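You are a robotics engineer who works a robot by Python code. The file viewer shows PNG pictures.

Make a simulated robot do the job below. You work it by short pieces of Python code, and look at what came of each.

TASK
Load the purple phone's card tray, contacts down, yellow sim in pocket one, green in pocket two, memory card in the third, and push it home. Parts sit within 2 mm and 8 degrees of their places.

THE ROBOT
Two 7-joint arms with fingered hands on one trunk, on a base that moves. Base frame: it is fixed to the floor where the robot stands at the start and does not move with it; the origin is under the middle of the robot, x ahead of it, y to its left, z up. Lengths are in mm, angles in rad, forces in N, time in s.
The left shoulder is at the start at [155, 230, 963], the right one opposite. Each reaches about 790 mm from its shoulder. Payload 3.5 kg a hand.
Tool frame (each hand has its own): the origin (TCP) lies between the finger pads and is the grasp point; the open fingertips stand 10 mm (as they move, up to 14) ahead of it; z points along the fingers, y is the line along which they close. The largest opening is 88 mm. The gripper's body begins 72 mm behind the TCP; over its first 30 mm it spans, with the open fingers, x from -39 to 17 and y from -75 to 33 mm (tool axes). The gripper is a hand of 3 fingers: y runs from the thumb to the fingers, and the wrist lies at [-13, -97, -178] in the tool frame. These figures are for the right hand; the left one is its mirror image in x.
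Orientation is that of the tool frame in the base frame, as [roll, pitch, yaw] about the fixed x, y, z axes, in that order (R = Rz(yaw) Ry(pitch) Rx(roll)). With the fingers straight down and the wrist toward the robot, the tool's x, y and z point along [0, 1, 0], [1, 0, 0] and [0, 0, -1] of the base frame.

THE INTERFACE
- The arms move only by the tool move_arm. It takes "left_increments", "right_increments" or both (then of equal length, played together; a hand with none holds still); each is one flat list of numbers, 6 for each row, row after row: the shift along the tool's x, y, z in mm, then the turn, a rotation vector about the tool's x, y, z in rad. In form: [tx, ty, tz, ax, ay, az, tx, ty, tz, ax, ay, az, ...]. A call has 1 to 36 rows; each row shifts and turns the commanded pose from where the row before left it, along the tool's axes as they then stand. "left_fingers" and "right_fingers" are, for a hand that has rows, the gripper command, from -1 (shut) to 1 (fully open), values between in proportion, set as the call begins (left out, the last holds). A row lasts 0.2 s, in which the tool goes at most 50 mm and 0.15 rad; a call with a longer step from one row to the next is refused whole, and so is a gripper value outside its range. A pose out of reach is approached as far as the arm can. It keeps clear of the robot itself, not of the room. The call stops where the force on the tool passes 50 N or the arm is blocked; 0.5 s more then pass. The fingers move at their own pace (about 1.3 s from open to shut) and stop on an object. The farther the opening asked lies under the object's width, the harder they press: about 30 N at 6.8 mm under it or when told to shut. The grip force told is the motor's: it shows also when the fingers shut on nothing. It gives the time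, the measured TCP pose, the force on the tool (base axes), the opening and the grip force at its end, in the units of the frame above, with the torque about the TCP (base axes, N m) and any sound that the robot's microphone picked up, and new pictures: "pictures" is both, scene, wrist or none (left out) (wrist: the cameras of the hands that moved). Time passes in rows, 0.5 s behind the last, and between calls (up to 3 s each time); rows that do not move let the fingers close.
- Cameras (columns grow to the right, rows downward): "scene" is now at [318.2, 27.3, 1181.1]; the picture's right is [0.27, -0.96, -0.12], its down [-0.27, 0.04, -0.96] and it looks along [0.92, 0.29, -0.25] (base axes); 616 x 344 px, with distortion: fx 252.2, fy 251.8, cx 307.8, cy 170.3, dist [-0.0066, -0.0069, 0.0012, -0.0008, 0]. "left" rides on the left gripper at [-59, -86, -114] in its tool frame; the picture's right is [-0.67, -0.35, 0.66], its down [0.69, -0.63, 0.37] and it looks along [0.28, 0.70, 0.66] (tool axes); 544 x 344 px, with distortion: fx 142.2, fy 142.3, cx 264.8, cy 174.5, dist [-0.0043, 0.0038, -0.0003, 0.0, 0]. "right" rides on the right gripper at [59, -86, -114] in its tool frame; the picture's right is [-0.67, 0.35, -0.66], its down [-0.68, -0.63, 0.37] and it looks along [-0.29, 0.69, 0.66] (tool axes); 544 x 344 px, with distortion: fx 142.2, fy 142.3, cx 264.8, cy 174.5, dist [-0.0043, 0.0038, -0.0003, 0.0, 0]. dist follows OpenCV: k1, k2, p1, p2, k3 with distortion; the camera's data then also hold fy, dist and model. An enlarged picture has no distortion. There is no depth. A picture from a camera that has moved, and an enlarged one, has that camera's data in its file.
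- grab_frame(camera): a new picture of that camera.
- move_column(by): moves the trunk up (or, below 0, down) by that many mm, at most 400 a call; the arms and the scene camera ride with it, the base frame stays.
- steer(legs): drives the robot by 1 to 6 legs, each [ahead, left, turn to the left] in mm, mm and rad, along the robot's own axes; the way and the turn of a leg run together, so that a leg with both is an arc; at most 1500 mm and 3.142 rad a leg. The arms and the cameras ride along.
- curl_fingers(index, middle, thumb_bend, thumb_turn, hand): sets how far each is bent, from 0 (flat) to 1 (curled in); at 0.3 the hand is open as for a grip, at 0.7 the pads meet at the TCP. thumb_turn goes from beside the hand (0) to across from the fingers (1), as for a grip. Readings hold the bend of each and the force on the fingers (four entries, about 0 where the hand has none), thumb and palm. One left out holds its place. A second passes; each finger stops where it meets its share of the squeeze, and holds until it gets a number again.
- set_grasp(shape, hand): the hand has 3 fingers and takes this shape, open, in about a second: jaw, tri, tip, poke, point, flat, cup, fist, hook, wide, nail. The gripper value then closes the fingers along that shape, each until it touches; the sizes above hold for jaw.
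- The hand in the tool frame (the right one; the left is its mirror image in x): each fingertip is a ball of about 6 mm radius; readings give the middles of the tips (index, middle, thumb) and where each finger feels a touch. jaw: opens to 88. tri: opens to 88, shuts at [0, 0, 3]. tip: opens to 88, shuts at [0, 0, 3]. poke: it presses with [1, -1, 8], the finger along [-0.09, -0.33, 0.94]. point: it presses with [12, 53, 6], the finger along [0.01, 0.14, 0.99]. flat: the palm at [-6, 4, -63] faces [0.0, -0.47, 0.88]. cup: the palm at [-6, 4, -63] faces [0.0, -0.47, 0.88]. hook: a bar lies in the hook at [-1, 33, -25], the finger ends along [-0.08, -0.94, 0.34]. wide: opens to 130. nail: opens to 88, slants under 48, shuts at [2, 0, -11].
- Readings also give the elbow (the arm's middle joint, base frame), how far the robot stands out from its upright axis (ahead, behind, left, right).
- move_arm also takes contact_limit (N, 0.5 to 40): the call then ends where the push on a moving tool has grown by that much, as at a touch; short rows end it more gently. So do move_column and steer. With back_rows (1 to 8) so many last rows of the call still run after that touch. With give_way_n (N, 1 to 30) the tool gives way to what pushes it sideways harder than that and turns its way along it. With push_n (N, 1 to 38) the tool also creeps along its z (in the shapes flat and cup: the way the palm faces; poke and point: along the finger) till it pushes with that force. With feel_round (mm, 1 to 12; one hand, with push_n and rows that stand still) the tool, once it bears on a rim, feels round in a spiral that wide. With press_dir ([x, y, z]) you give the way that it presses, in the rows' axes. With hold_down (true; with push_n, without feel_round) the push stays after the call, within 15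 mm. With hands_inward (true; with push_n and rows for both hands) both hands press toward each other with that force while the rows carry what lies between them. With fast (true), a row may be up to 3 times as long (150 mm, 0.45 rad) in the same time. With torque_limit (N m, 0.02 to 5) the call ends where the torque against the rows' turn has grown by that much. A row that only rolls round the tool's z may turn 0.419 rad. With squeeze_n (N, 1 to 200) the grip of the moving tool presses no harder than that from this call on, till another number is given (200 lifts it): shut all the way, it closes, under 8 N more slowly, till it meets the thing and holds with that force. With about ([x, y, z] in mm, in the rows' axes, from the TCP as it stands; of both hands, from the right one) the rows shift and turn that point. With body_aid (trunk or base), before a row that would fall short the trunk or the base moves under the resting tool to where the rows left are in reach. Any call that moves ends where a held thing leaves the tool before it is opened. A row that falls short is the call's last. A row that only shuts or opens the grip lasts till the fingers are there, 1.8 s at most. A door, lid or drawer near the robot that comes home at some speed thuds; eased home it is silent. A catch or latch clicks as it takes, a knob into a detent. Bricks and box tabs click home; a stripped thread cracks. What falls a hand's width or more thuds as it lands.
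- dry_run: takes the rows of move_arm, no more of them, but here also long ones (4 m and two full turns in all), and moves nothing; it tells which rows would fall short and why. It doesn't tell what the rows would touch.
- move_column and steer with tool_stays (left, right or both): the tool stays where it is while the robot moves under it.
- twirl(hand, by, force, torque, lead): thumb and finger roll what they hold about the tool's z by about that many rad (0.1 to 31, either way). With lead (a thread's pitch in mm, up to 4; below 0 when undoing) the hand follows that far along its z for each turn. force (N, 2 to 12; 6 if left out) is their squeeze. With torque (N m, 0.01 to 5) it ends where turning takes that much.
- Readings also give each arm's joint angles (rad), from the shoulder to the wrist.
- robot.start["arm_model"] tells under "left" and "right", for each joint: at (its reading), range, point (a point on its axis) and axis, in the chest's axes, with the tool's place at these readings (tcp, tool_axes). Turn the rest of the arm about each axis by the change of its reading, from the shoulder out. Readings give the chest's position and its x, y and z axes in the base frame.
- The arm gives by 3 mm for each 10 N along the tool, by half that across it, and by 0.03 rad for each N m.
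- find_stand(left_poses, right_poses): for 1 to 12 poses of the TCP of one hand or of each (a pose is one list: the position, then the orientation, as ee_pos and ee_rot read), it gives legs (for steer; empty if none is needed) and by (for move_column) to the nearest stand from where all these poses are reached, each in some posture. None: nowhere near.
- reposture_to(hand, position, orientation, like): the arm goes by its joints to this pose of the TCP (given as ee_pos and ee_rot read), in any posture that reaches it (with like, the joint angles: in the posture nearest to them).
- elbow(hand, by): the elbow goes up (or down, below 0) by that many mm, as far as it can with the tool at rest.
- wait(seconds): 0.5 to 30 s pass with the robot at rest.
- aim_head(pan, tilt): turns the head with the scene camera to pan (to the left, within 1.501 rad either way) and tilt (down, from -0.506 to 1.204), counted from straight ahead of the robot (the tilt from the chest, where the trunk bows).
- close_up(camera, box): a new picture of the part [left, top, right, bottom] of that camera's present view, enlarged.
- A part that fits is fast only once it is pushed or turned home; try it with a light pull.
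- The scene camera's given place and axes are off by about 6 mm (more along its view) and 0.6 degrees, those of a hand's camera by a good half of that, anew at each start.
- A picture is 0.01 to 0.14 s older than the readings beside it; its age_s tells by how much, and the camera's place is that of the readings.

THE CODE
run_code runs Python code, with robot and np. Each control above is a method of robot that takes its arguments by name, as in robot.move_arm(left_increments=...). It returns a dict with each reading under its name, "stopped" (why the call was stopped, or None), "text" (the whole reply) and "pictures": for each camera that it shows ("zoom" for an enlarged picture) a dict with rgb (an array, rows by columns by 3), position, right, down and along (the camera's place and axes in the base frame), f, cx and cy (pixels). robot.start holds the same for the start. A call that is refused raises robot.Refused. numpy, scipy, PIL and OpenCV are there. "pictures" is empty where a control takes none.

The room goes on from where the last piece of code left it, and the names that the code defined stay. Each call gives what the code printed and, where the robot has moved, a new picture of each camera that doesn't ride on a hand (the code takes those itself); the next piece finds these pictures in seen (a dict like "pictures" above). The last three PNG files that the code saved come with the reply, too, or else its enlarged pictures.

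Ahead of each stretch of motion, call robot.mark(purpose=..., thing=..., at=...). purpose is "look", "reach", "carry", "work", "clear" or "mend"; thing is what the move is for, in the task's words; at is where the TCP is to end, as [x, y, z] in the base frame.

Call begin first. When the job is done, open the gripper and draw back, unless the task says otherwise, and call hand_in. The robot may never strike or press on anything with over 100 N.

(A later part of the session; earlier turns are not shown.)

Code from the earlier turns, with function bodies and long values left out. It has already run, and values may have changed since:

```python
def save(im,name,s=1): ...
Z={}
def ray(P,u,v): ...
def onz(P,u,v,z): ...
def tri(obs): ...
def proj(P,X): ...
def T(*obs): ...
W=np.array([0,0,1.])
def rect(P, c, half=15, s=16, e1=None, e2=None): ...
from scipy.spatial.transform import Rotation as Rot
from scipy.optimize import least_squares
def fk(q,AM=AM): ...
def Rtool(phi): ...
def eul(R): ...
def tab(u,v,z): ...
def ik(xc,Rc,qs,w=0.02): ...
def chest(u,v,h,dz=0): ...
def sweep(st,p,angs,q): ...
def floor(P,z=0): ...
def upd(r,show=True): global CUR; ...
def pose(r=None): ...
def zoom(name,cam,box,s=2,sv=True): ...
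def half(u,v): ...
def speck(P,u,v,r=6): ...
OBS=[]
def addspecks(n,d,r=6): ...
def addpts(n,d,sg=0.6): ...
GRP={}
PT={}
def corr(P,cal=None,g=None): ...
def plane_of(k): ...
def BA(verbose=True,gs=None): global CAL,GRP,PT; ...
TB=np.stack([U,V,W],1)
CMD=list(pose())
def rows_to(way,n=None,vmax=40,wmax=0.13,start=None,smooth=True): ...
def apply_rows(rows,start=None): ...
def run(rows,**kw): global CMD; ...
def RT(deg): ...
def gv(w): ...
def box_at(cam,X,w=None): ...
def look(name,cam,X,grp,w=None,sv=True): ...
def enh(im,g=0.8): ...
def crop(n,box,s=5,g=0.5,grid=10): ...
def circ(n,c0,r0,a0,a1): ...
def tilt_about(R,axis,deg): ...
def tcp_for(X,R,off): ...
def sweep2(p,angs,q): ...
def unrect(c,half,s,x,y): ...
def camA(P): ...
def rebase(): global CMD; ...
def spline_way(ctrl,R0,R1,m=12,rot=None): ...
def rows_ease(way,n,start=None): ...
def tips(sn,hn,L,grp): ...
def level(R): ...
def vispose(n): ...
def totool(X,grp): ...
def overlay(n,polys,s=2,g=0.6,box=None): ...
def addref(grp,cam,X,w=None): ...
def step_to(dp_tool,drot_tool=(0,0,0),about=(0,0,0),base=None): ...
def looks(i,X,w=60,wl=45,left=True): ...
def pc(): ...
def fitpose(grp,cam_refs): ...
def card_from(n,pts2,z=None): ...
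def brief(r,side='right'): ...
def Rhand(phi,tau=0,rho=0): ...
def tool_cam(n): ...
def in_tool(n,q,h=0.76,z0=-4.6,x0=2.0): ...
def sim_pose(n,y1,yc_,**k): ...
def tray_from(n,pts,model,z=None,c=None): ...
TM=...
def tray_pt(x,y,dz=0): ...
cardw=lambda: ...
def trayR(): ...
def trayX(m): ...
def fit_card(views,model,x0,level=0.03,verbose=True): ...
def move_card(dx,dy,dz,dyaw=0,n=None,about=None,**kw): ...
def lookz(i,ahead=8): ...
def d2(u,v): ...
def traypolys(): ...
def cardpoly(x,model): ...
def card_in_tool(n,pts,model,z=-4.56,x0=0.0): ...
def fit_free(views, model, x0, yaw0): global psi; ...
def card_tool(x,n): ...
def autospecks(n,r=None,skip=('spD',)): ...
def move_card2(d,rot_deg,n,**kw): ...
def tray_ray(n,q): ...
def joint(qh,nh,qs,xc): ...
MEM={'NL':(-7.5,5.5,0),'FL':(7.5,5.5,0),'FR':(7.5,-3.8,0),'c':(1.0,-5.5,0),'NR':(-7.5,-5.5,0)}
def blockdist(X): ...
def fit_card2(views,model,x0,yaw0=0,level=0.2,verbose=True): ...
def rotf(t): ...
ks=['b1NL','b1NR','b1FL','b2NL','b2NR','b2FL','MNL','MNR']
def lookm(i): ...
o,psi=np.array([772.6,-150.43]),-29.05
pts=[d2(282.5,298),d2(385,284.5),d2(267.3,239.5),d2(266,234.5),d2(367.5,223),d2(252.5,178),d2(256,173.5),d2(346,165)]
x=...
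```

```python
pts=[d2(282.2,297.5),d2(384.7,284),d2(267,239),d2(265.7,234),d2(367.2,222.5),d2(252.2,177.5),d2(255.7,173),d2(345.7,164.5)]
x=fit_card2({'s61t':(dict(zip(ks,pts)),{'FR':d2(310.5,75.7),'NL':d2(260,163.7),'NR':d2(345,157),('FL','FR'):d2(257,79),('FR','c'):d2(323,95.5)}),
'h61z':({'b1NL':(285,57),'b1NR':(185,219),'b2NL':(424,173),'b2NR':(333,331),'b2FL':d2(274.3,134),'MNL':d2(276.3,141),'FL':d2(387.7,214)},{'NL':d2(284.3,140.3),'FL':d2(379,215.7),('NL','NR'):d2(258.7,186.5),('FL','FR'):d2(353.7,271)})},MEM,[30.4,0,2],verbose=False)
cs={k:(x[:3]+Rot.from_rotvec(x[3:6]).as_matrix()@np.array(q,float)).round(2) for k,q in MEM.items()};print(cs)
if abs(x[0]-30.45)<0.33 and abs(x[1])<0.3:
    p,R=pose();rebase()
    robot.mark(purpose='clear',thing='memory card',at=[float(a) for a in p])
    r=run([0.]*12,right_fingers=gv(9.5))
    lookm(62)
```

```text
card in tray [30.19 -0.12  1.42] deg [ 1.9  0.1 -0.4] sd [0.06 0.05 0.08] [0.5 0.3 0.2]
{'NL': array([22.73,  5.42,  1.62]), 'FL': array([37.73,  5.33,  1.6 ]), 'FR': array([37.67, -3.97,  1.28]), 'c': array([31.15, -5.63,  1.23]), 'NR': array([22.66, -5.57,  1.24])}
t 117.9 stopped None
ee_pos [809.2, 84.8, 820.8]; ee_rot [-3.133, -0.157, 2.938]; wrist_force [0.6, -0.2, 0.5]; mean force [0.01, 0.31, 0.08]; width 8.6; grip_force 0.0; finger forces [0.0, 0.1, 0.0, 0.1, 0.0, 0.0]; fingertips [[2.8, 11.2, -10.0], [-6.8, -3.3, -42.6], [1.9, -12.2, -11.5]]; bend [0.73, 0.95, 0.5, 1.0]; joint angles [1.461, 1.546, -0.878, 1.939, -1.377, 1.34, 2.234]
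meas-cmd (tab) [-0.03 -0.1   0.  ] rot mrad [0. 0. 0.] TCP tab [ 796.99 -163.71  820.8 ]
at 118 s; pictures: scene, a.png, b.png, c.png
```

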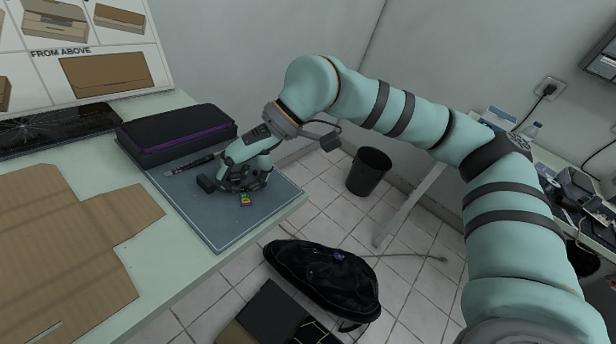

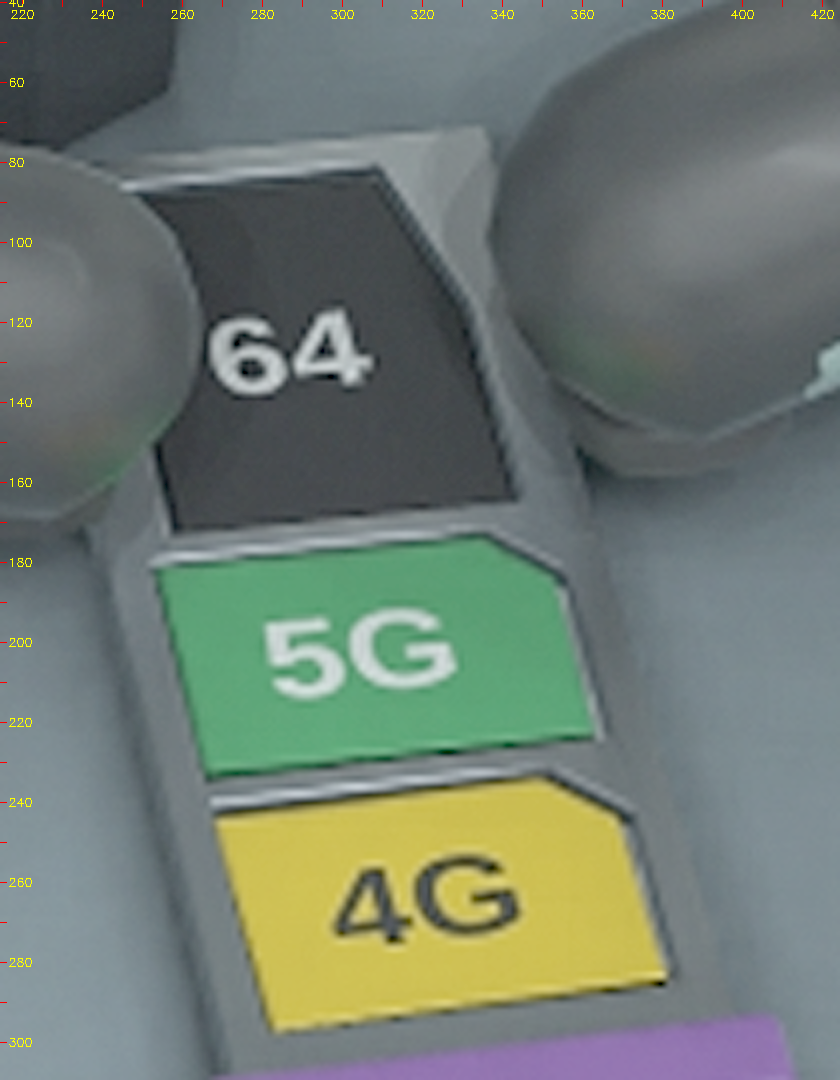

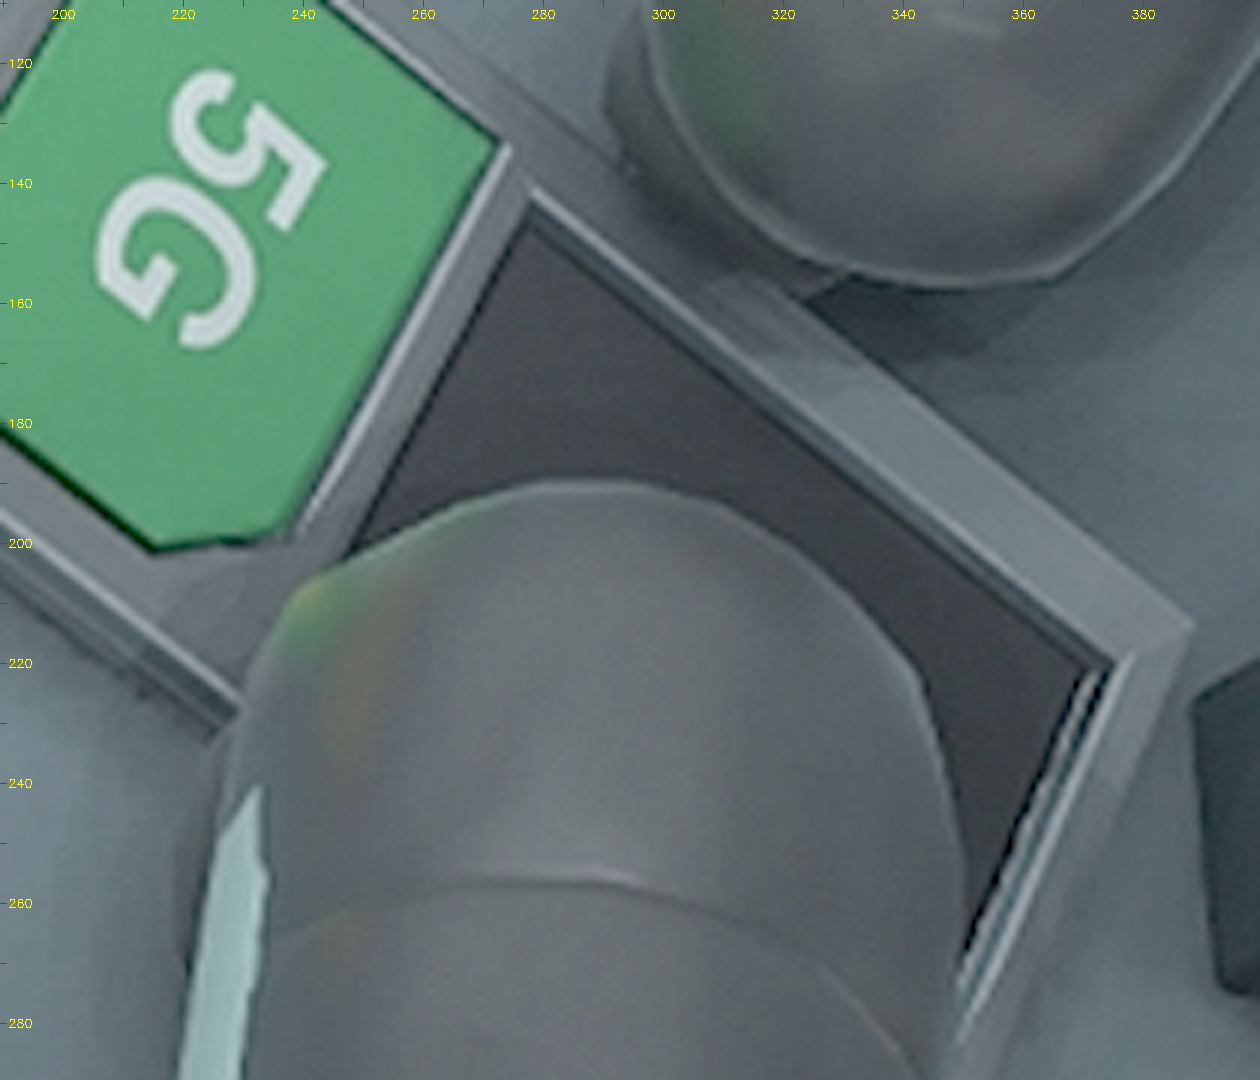

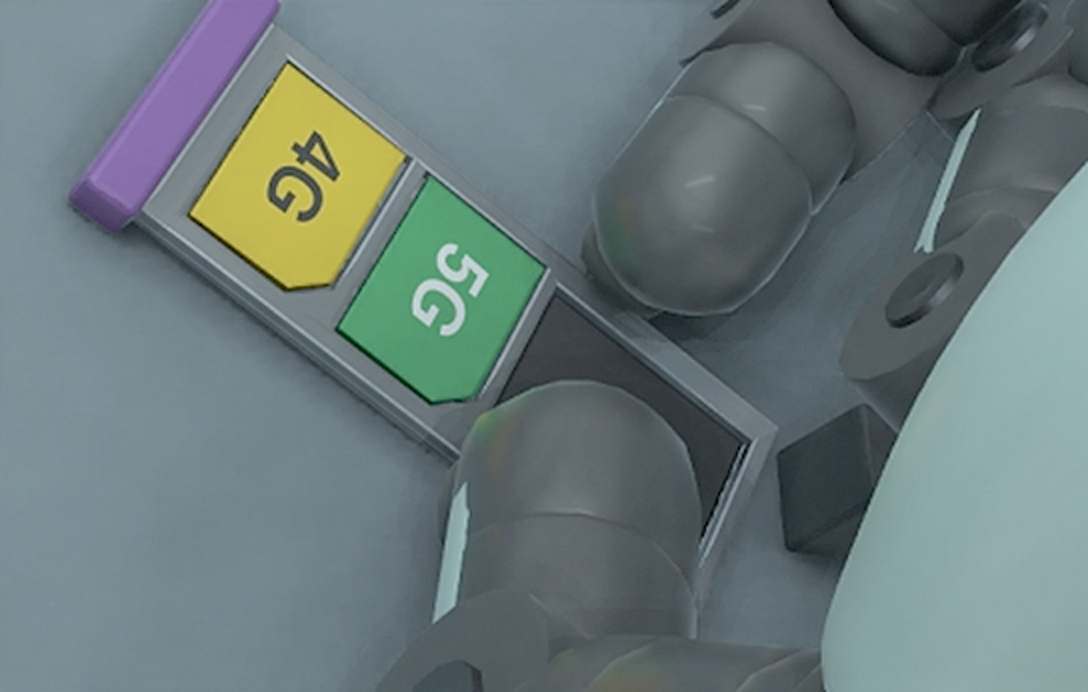

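```python
SL=(PT['slTL']+PT['slTR'])/2-W*0.85;print((SL@TB).round(2))
look('s62p','scene',SL,'S62',w=70,sv=False);look('h62p','right',SL,'R62',w=70,sv=False);look('s62q','scene',SL,'S62',w=200,sv=False)
save(enh(Z['s62p']['rgb'],0.55),'a.png',2);save(enh(Z['h62p']['rgb'],0.55),'b.png',2);save(enh(Z['s62q']['rgb'],0.55),'c.png',2)
```

```text
[ 920.82 -123.35  853.17]
at 118 s; pictures: a.png, b.png, c.png
```

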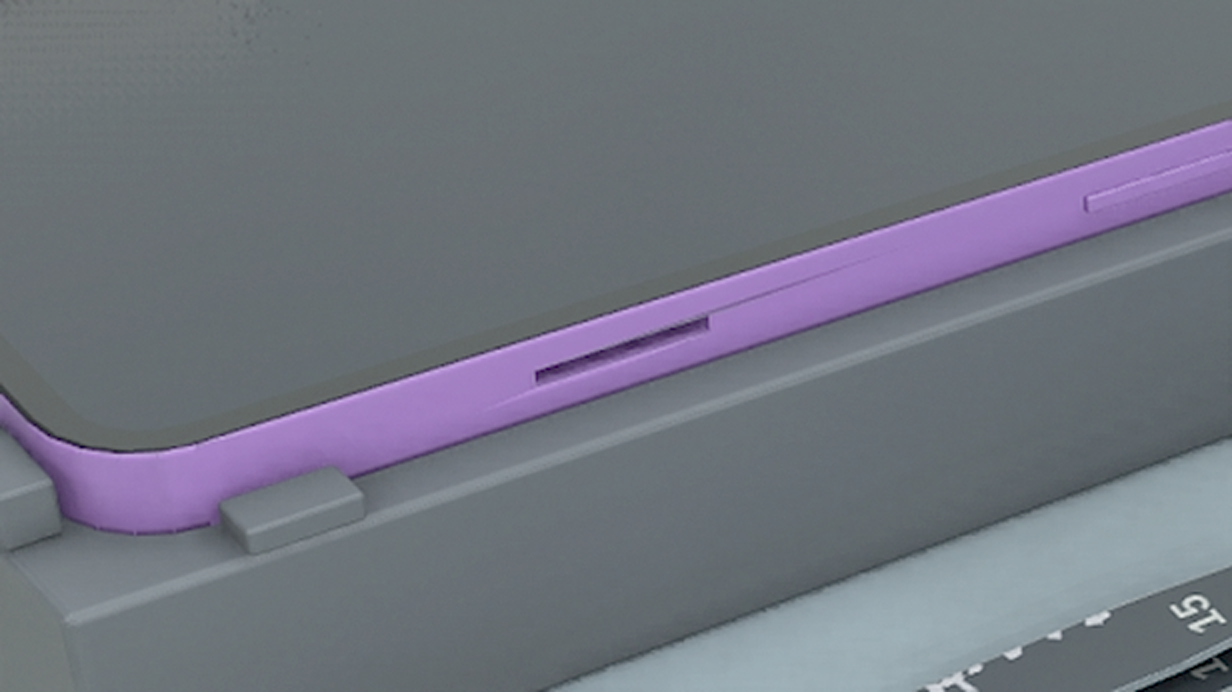

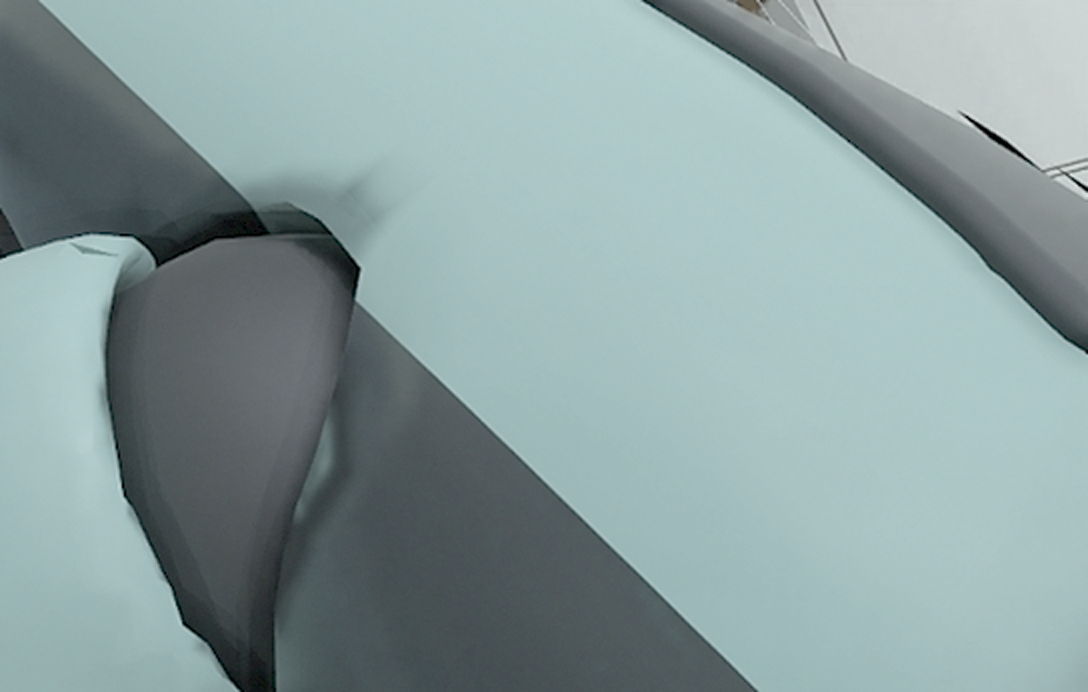

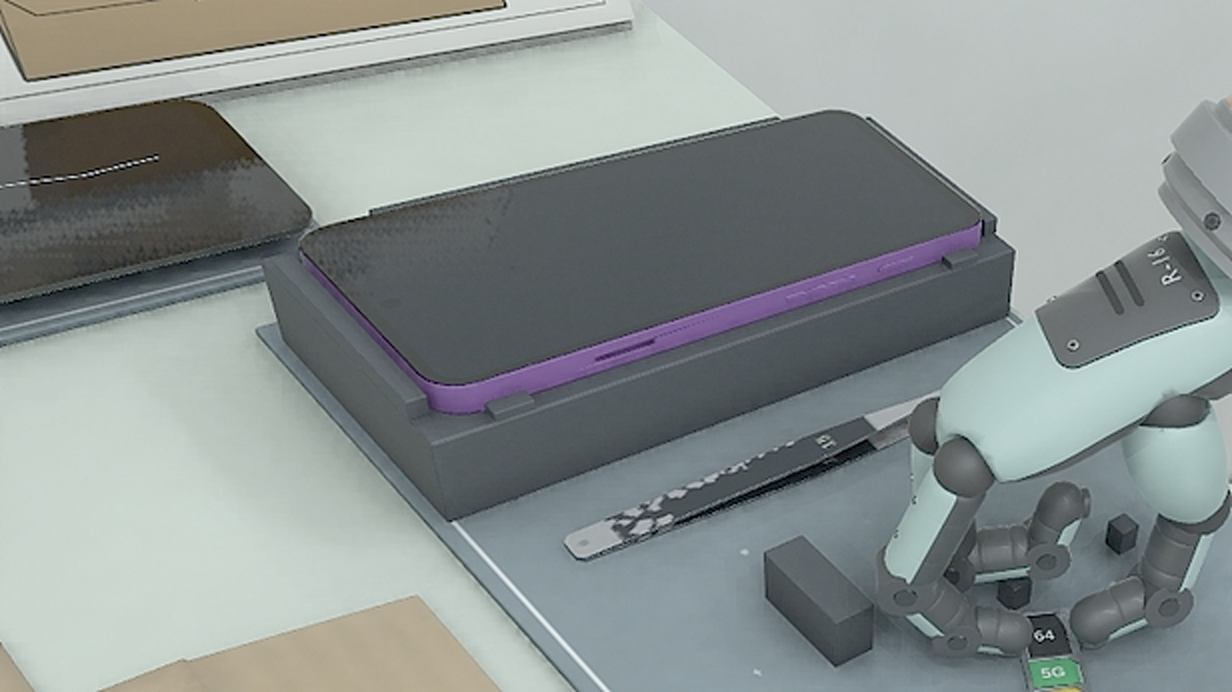

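```python
look('s62c','scene',tray_pt(0,0),'S62',w=28,sv=False);look('h62c','right',tray_pt(0,0),'R62',w=34,sv=False)
save(enh(Z['s62c']['rgb'],0.6),'a.png',2);save(enh(Z['h62c']['rgb'],0.6),'b.png',2)
GRP['S62']=GRP['S61'].copy();GRP['R62']=GRP['R61'].copy()
```

```text
at 118 s; pictures: a.png, b.png
```

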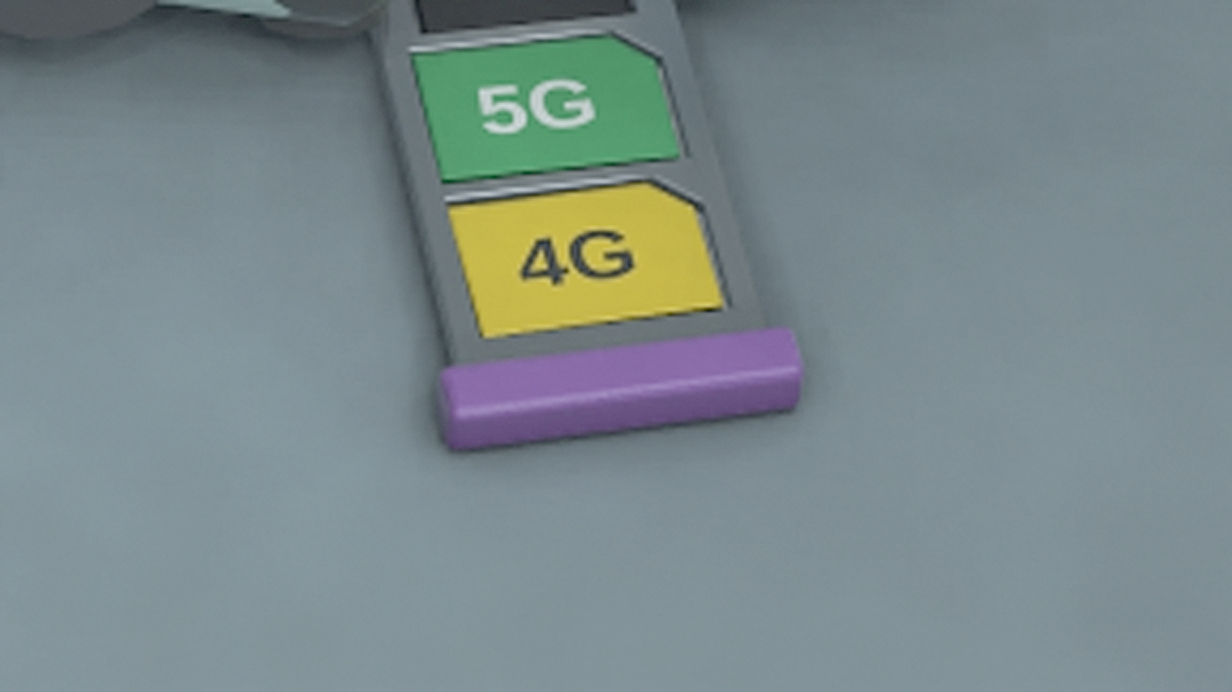

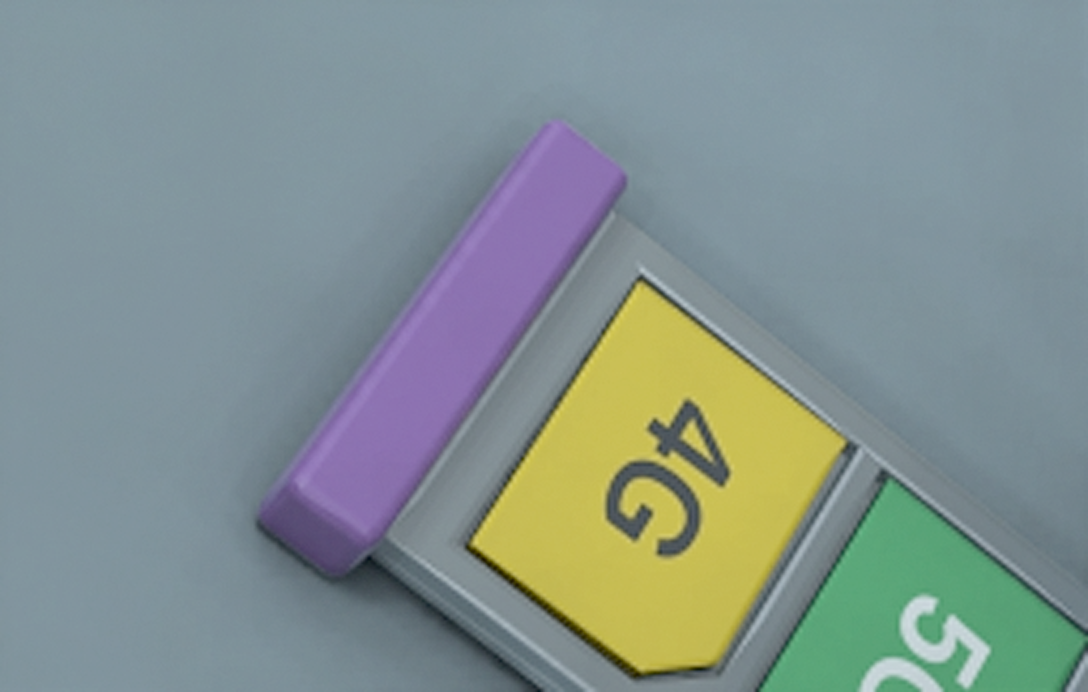

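```python
Qh,Qs=corr(Z['h62c']),corr(Z['s62c']);T0=tray_pt(0,0);TR=trayR()
for k,(a,b) in {'topNL':((557,117),(450,414)),'topFL':((632,177),(440,368)),'topFR':((376,543),(793,326)),'topNR':((295,480),(804,371)),'botNR':((254,522),(797,411)),'b1NL':((640,267),(481,339)),'b1NR':((464,546),(732,306))}.items():
    X,e=tri([(Qh,*half(*a)),(Qs,*half(*b))]);print(k,((X-T0)@TR).round(2),e)
pv,Rv=vispose('h62c');print('TCP in tray',((pv-T0)@TR).round(2),((pose()[0]-T0)@TR).round(2))
print('tips in tray',[((pv+Rv@np.array(t)-T0)@TR).round(1).tolist() for t in CUR['right_fingertips']])
```

```text
topNL [-3.62  8.98  0.72] [0.05, 0.05]
topFL [-0.48  8.94  0.68] [0.13, 0.13]
topFR [-0.61 -8.95  0.93] [0.23, 0.23]
topNR [-3.71 -8.88  0.94] [0.16, 0.16]
botNR [-3.69 -8.9  -2.28] [0.18, 0.18]
b1NL [1.48 6.49 0.22] [0.16, 0.16]
b1NR [ 1.85 -6.44  0.05] [0.18, 0.18]
TCP in tray [26.97 -0.4  -1.82] [27.83  0.24 -3.12]
tips in tray [[25.6, 10.9, 8.4], [39.5, -3.5, 39.5], [26.6, -12.5, 9.9]]
at 118 s; pictures: none, as the robot has not moved
```

```python
rebase();p0,R0=CMD
ex=TR[:,0].copy();ex[2]=0;ex/=np.linalg.norm(ex);ey=np.cross(W,ex)
R1=Rhand(psi-270,0.4,8.65)
end=p0-ex*27.9+W*4.0+ey*0.1
way=spline_way([p0,p0+W*7,p0+W*6-ex*14,end+W*2.5,end],R0,R1,m=12)
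robot.mark(purpose='reach',thing='card tray',at=[float(a) for a in end-W*6.5])
r=run(rows_ease(way,6))
def lookt(i,X,ws=50,wh=60):
    look(f's{i}','scene',X,f'S{i}',w=ws,sv=False);look(f'h{i}','right',X,f'R{i}',w=wh,sv=False)
    save(enh(Z[f's{i}']['rgb'],0.6),'a.png',2);save(enh(Z[f'h{i}']['rgb'],0.6),'b.png',2)
lookt(63,tray_pt(6,0,2))
```

```text
rows 6 max step 9.1 0.004
t 119.4 stopped None
ee_pos [781.6, 91.4, 824.0]; ee_rot [3.134, -0.15, 2.941]; wrist_force [-0.2, 0.0, -0.5]; width 9.3; grip_force 0.1; finger forces [0.0, 0.0, 0.1, 0.0, 0.1, 0.0]; fingertips [[2.8, 11.2, -10.0], [-8.0, -3.5, -40.2], [1.9, -12.2, -11.5]]; bend [0.73, 0.93, 0.5, 1.0]; joint angles [1.422, 1.609, -0.841, 2.061, -1.34, 1.26, 2.307]
meas-cmd (tab) [ 0.03  1.   -0.8 ] rot mrad [-0.  -1.1 -1.7] TCP tab [ 772.68 -149.07  824.  ]
at 119 s; pictures: scene, a.png, b.png
```

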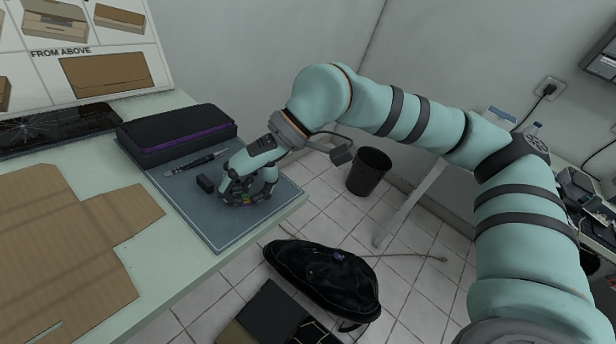

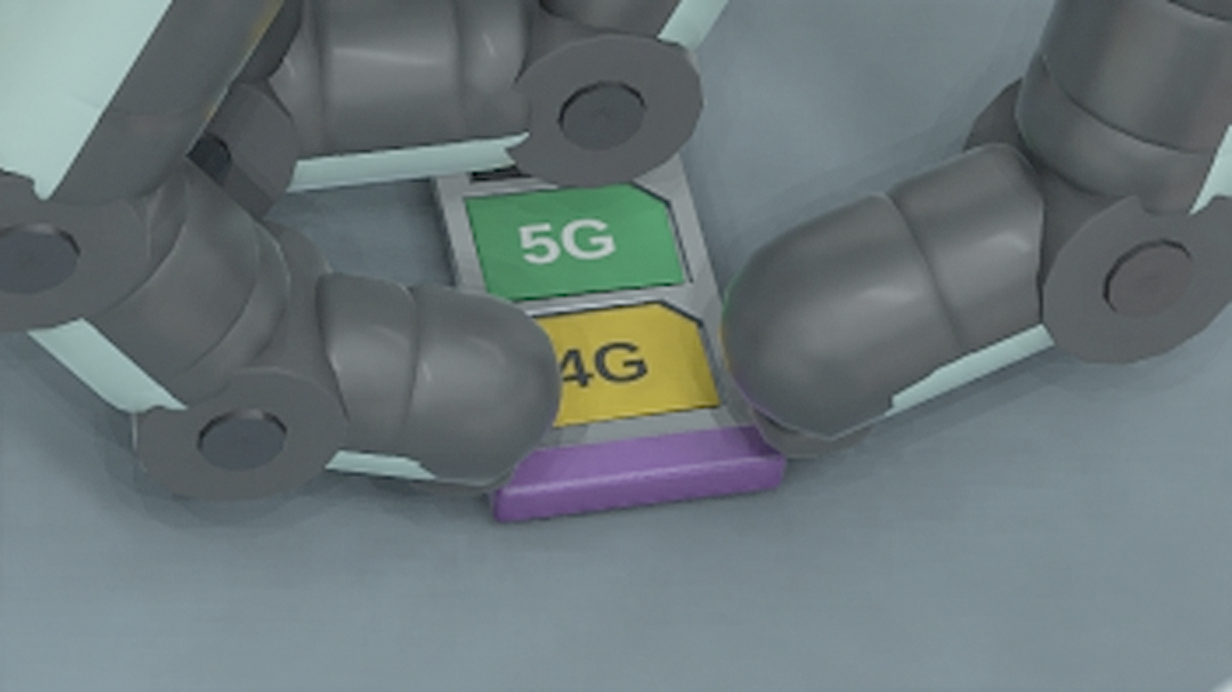

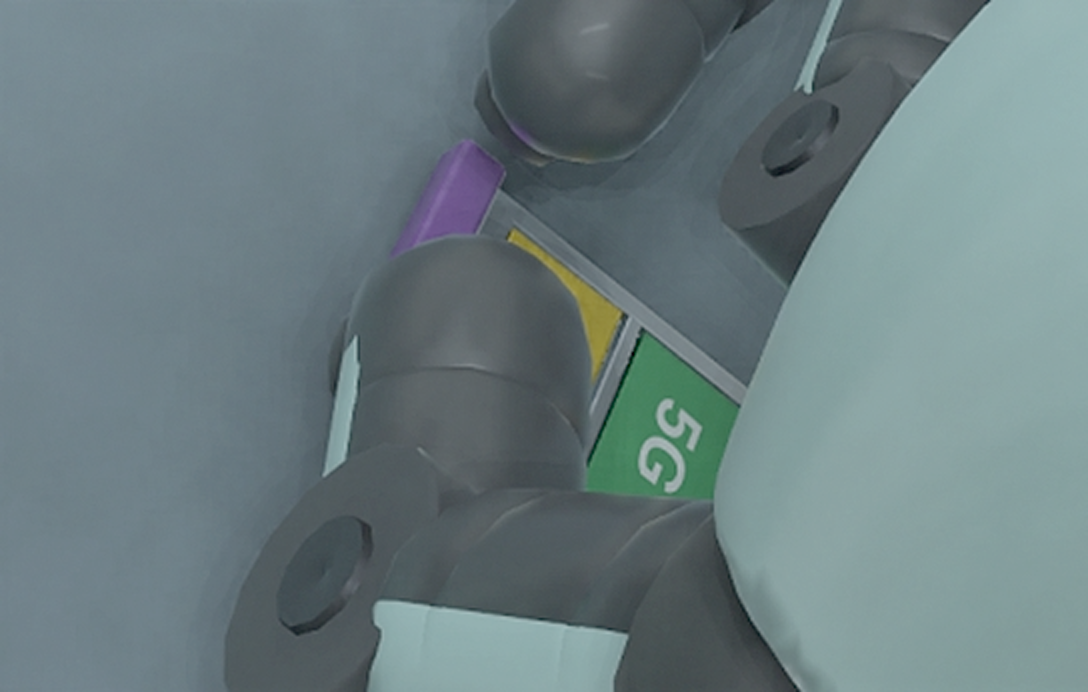

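```python
TM.update({'cNL':(-3.7,8.95,0.85),'cFL':(-0.5,8.95,0.85),'cFR':(-0.5,-8.95,0.85),'cNR':(-3.7,-8.95,0.85),'cbNR':(-3.7,-8.95,-2.3),'cbNL':(-3.7,8.95,-2.3)})
def fit_groups(views):
    out={}
    for n,pp in views.items():
        g=Z[n]['grp'];ref=[o_ for o_ in OBS if Z[o_[0]]['grp']==g and o_[1].startswith('sp')]
        def f(a):
            Q=corr(Z[n],None,a);res=[]
            for k,q in pp.items(): res+=list((proj(Q,trayX(TM[k]) if k in TM else PT[k])-half(*q))/1.0)
            for o_ in ref: res+=list((proj(corr(Z[o_[0]],None,a),PT[o_[1]])-o_[2:4])/1.5)
            return np.r_[res,a/np.array([.5,.5,.5,.002,.002,.002])]
        s=least_squares(f,np.zeros(6));GRP[g]=s.x;print(g,s.x[:3].round(2),np.abs(s.fun[:-6]).max().round(1))
fit_groups({'s63':{'b2FL':(462,193),'b2NR':(693,285),'b1NR':(724,407),'cbNR':(783,485),'cbNL':(499,523)},'h63':{'cNL':(467,138),'cFL':(507,171),'b1FL':(628,314),'b2NL':(641,329)}})
Qh,Qs=corr(Z['h63']),corr(Z['s63'])
for k,(a,b) in {'index':((594,57),(465,388)),'thumb':((468,357),(832,325))}.items():
    X,e=tri([(Qh,*half(*a)),(Qs,*half(*b))]);print(k,((X-T0)@TR).round(2),e)
pv,Rv=vispose('h63');print('TCP in tray',((pv-T0)@TR).round(2),((pose()[0]-T0)@TR).round(2))
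print('tips in tray',[((pv+Rv@np.array(t)-T0)@TR).round(1).tolist() for t in CUR['right_fingertips']])
look('l63','left',SL,'L63',w=90,sv=False);save(enh(Z['l63']['rgb'],0.6),'a.png',2)
print('left cam',(corr(Z['l63'])['position']@TB).round(),'scene',(Qs['position']@TB).round(),'left tcp',(np.array(CUR['left_ee_pos'])@TB).round(),CUR['left_ee_rot'])
```

```text
S63 [-0.33  0.23  0.27] 2.5
R63 [-0.12 -0.47  0.13] 2.9
index [-2.37 11.68 10.3 ] [0.39, 0.39]
thumb [ -1.58 -10.88  10.99] [0.17, 0.17]
TCP in tray [-0.63  1.42 -0.23] [-0.58  1.22 -0.41]
tips in tray [[-2.1, 12.5, 10.1], [12.6, -2.4, 38.5], [-1.0, -10.9, 11.3]]
left cam [ 688.  266. 1186.] scene [ 601.   37. 1137.] left tcp [ 783.  303. 1073.] [-3.14, 0.0, 1.667]
at 119 s; pictures: a.png
```

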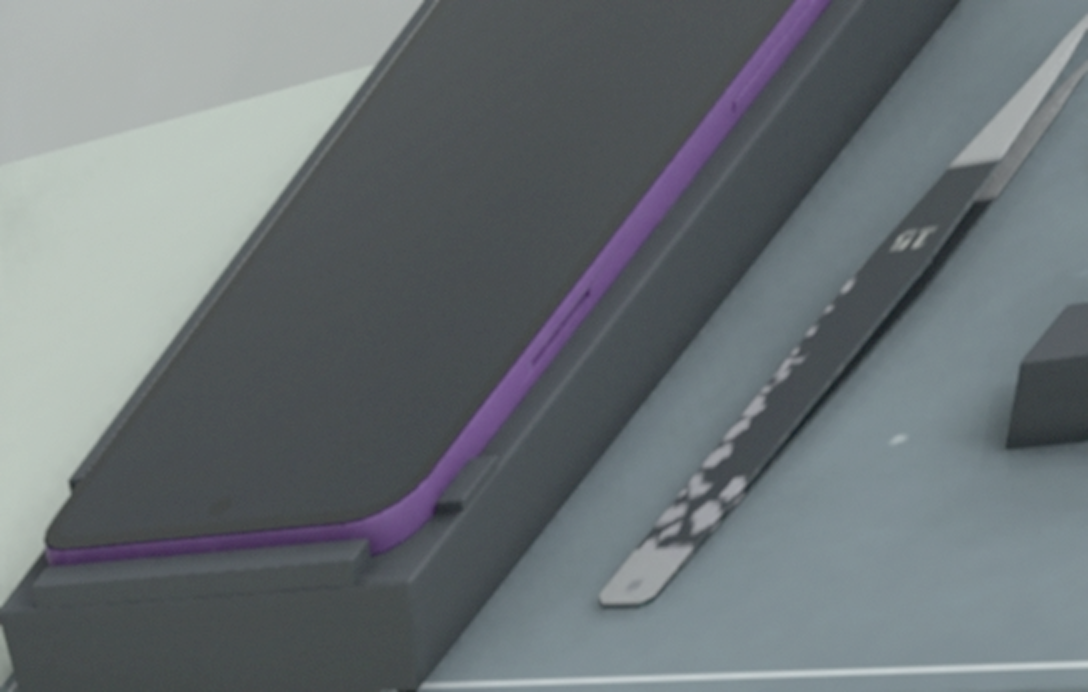

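```python
X,e=tri([(Qh,*half(325,575)),(Qs,*half(1150,280))]);print('thumb IP cap',((X-T0)@TR).round(1),e)
X,e=tri([(Qh,*half(801,138)),(Qs,*half(602,116))]);print('mid DIP cap',((X-T0)@TR).round(1),e)
rebase();p,R=CMD
way=[(p-W*0.3,R),(p-W*3.2-ey*0.4,R)]
rows=[0.]*6+rows_to(way,n=3)
r=run(rows,right_fingers=gv(22))
lookt(64,tray_pt(4,0,2),ws=60,wh=70)
```

```text
thumb IP cap [ -5.6 -29.2  16.7] [0.2, 0.2]
mid DIP cap [ 4.9  3.3 25.1] [0.12, 0.12]
t 120.8 stopped None
ee_pos [781.5, 89.3, 822.7]; ee_rot [3.134, -0.15, 2.941]; wrist_force [-0.3, -0.2, 0.4]; width 21.1; grip_force 0.0; finger forces [0.1, 0.0, 0.1, 0.0, 0.0, 0.0]; fingertips [[2.4, 16.8, -10.1], [-8.0, -3.5, -40.2], [2.1, -18.0, -10.5]]; bend [0.71, 0.93, 0.5, 1.0]; joint angles [1.417, 1.611, -0.843, 2.063, -1.34, 1.255, 2.306]
meas-cmd (tab) [-0.54 -1.62  1.9 ] rot mrad [0. 0. 0.] TCP tab [ 771.95 -151.04  822.7 ]
at 121 s; pictures: scene, a.png, b.png
```

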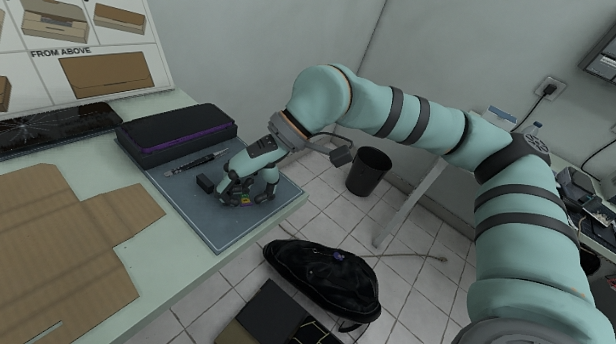

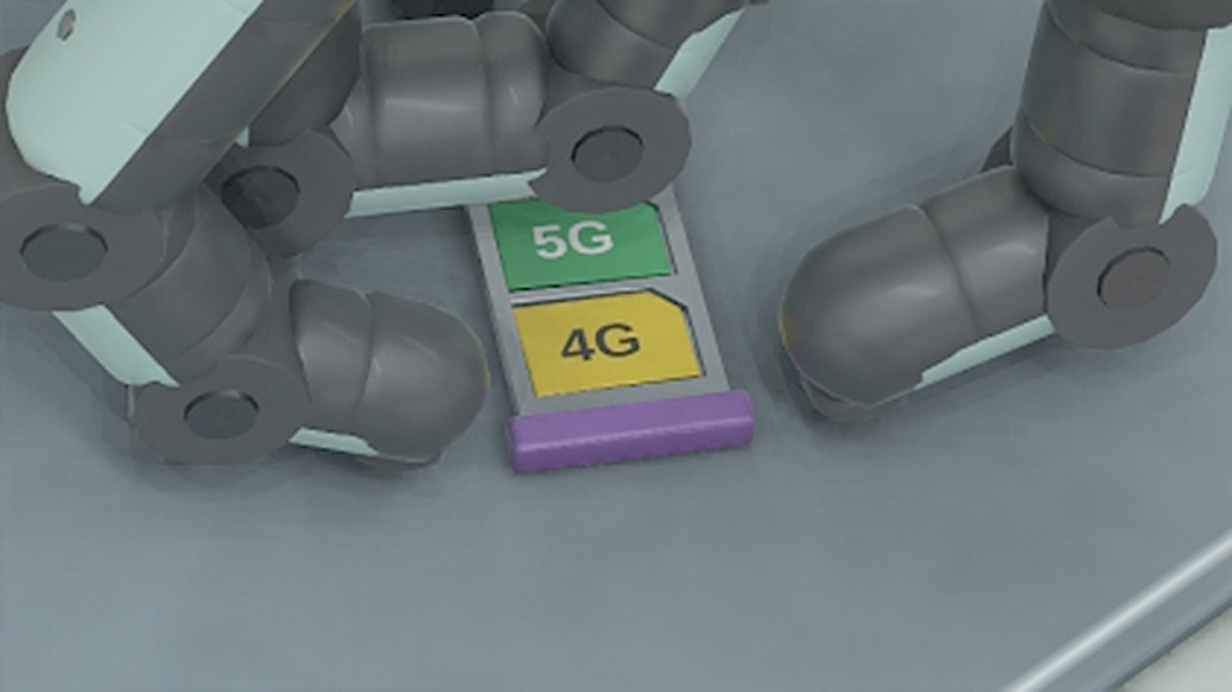

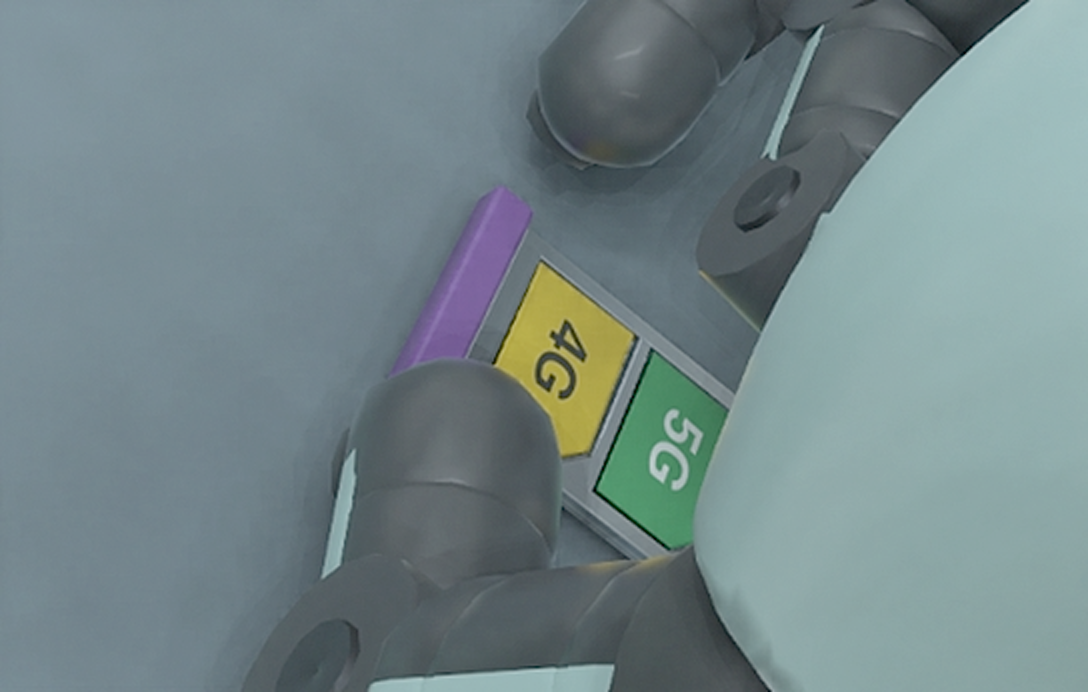

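```python
fit_groups({'s64':{'b2NL':(511,292),'b2NR':(677,273),'b1NR':(708,377),'b1NL':(535,398),'cbNR':(753,442),'cbNL':(514,473)},'h64':{'cNL':(501,183),'cFL':(535,211),'b1NL':(541,255),'b1FL':(638,336),'b2NL':(650,346),'b2NR':(593,490)}})
def balls(i,a,b):
    Qh,Qs=corr(Z[f'h{i}']),corr(Z[f's{i}']);out=[]
    for k,(q1,q2) in {'index':a,'thumb':b}.items():
        X,e=tri([(Qh,*half(*q1)),(Qs,*half(*q2))]);print(k,((X-T0)@TR).round(2),e);out.append((X-T0)@TR)
    return np.array(out)
B=balls(64,((627,80),(406,378)),((455,460),(872,312)));m=B.mean(0);print(m)
rebase();p,R=CMD
d=ex*(-1.9-m[0])+ey*(0.2-m[1])-W*2.6
print(d@TR)
r=run(rows_to([(p+d,R)],n=2))
rebase();dn=[float(a) for a in CMD[1].T@(-W)]
r=run([0.]*30,push_n=2.5,press_dir=dn,squeeze_n=6)
lookt(65,tray_pt(4,0,2),ws=60,wh=70)
```

```text
S64 [-0.14  0.14  0.11] 2.1
R64 [-0.17 -0.6  -0.  ] 1.9
index [-1.38 17.17  8.13] [0.3, 0.3]
thumb [ -1.27 -17.09   9.15] [0.15, 0.15]
[-1.32460473  0.0430379   8.64197666]
[-0.52981415  0.1569621  -2.60966984]
t 121.5 stopped None
ee_pos [780.5, 90.9, 818.9]; ee_rot [3.134, -0.15, 2.941]; wrist_force [-0.3, 0.0, 0.4]; width 21.1; grip_force 0.0; finger forces [0.0, 0.0, 0.0, 0.0, 0.0, 0.1]; fingertips [[2.4, 16.8, -10.1], [-8.0, -3.5, -40.2], [2.1, -18.0, -10.5]]; bend [0.71, 0.93, 0.5, 1.0]; joint angles [1.412, 1.611, -0.845, 2.065, -1.34, 1.248, 2.306]
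meas-cmd (tab) [-0.04  1.41 -1.2 ] rot mrad [0. 0. 0.] TCP tab [ 771.48 -149.22  818.9 ]
t 122.7 stopped None
ee_pos [782.3, 89.4, 817.9]; ee_rot [3.136, -0.151, 2.938]; wrist_force [-0.8, 0.1, 2.5]; mean force [-0.36, -0.73, 1.63]; width 21.1; grip_force 0.0; finger forces [0.3, 0.1, 0.1, 0.0, 1.5, 0.0]; fingertips [[2.4, 16.8, -10.1], [-8.0, -3.5, -40.2], [2.3, -17.0, -11.9]]; touch [[-1.0, 13.0, -4.8], None, [-2.2, -13.2, -4.7]]; bend [0.71, 0.93, 0.5, 1.0]; joint angles [1.41, 1.607, -0.846, 2.061, -1.346, 1.248, 2.304]
meas-cmd (tab) [ 1.26 -1.97 -1.  ] rot mrad [-1.2  1.8 -2.7] TCP tab [ 772.74 -151.19  817.9 ]
at 123 s; pictures: scene, a.png, b.png
```

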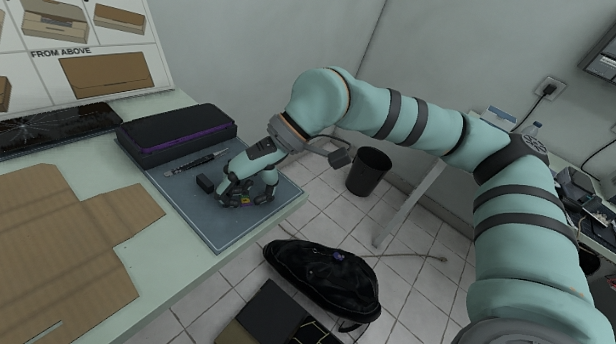

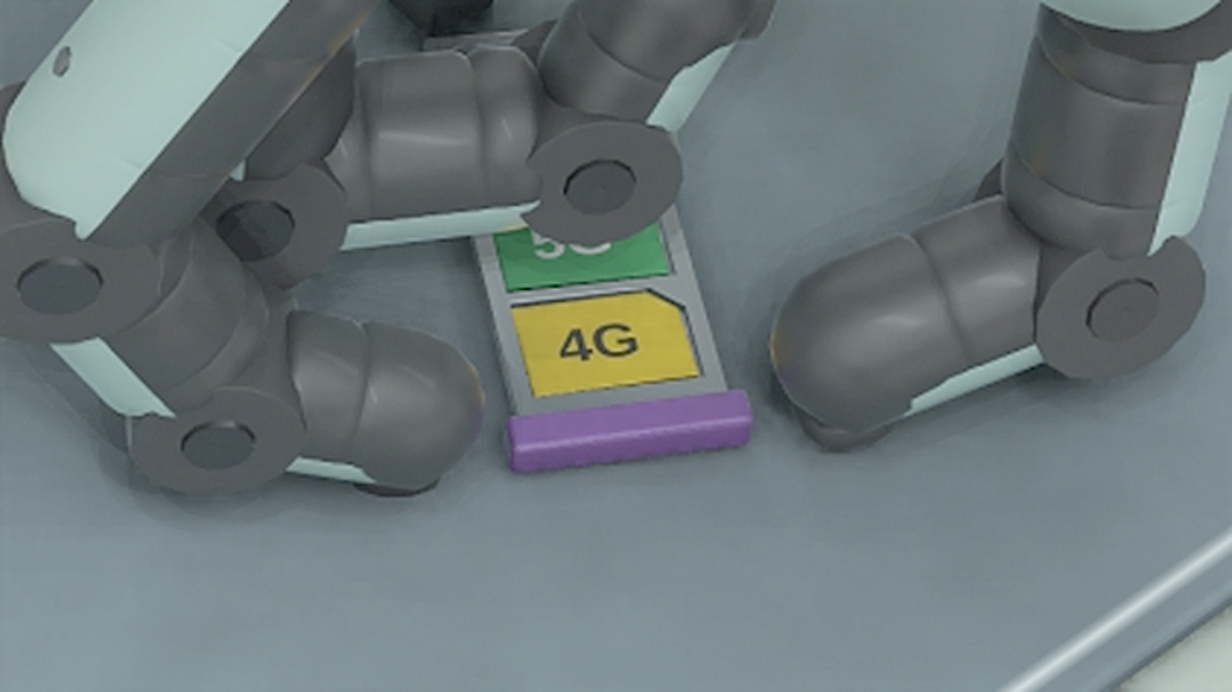

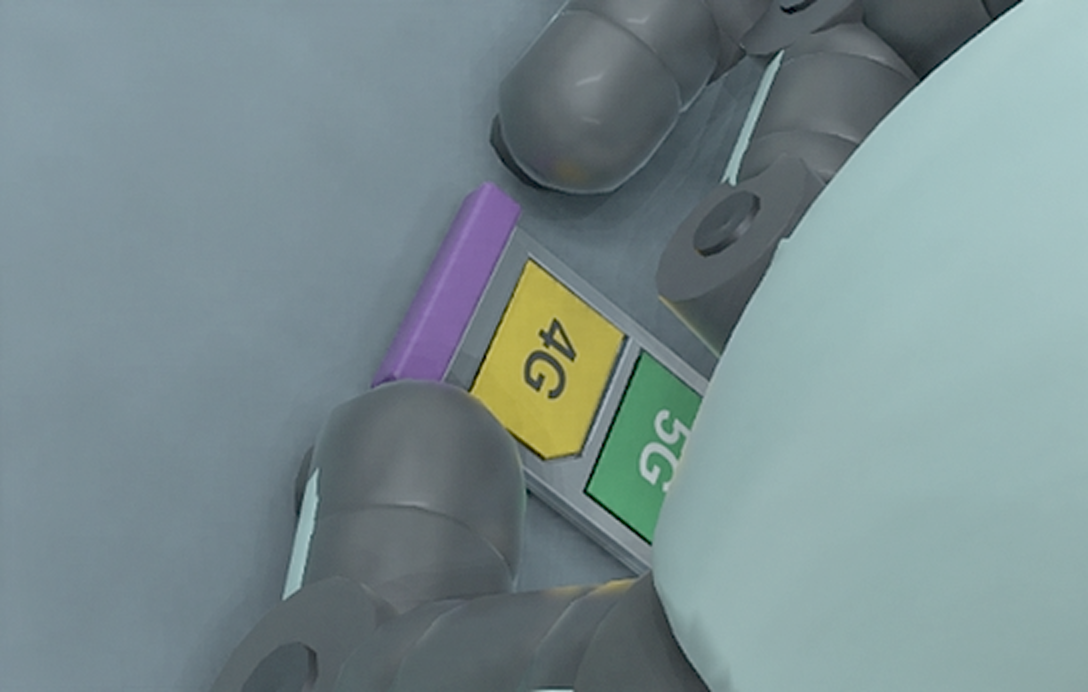

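```python
fit_groups({'s65':{'b2NL':(510,292),'b2NR':(676,272),'b1NR':(706,376),'b1NL':(533,397),'cbNR':(751,441),'cbNL':(512,472)},'h65':{'cNL':(487,179),'cFL':(523,207),'b1NL':(528,252),'b1FL':(629,336),'b2NL':(641,346),'b2NR':(583,492)}})
B=balls(65,((588,103),(403,404)),((417,485),(862,337)));m=B.mean(0);print(m)
if -3.0<m[0]<-0.9:
    rebase();r=run([0.]*24,right_fingers=gv(12.5),squeeze_n=5)
    lookt(66,tray_pt(4,0,2),ws=60,wh=70)
```

```text
S65 [-0.17  0.13  0.1 ] 2.1
R65 [ 0.42 -0.47  0.07] 1.6
index [-0.94 16.9   4.44] [0.24, 0.24]
thumb [ -0.61 -17.19   5.25] [0.04, 0.04]
[-0.77330169 -0.14402501  4.84153673]
at 123 s; pictures: none, as the robot has not moved
```

```python
rebase();p,R=CMD
r=run(rows_to([(p-ex*1.1,R)],n=2))
rebase();r=run([0.]*24,right_fingers=gv(12.5),squeeze_n=5)
lookt(66,tray_pt(4,0,2),ws=60,wh=70)
```

```text
t 123.4 stopped None
ee_pos [780.8, 91.1, 818.6]; ee_rot [3.134, -0.15, 2.94]; wrist_force [0.8, -0.2, 2.7]; width 21.9; grip_force 0.0; finger forces [0.3, 0.1, 0.1, 0.1, 1.8, 0.0]; fingertips [[2.4, 16.8, -10.1], [-8.0, -3.5, -40.2], [0.8, -17.0, -12.9]]; touch [[-1.4, 14.2, -4.4], None, [-1.9, -13.2, -5.2]]; bend [0.71, 0.93, 0.5, 1.0]; joint angles [1.408, 1.609, -0.845, 2.066, -1.344, 1.244, 2.307]
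meas-cmd (tab) [0.05 1.54 0.7 ] rot mrad [ 1.2 -1.8  1.7] TCP tab [ 771.82 -149.12  818.6 ]
t 124.6 stopped None
ee_pos [780.6, 91.1, 818.5]; ee_rot [3.134, -0.15, 2.94]; wrist_force [-0.6, -0.9, 1.1]; mean force [0.49, -0.19, 1.11]; width 15.6; grip_force 3.0; finger forces [1.9, 0.0, 0.0, 0.0, 2.0, 0.1]; fingertips [[2.5, 12.9, -11.2], [-7.7, -3.2, -44.4], [2.7, -14.7, -11.4]]; touch [[2.3, 8.9, -8.0], None, [0.9, -8.9, -8.2]]; bend [0.72, 0.97, 0.5, 1.0]; joint angles [1.408, 1.609, -0.845, 2.066, -1.344, 1.244, 2.307]
meas-cmd (tab) [-0.19  0.06 -0.1 ] rot mrad [0. 0. 0.] TCP tab [ 771.63 -149.06  818.5 ]
at 125 s; pictures: scene, a.png, b.png
```

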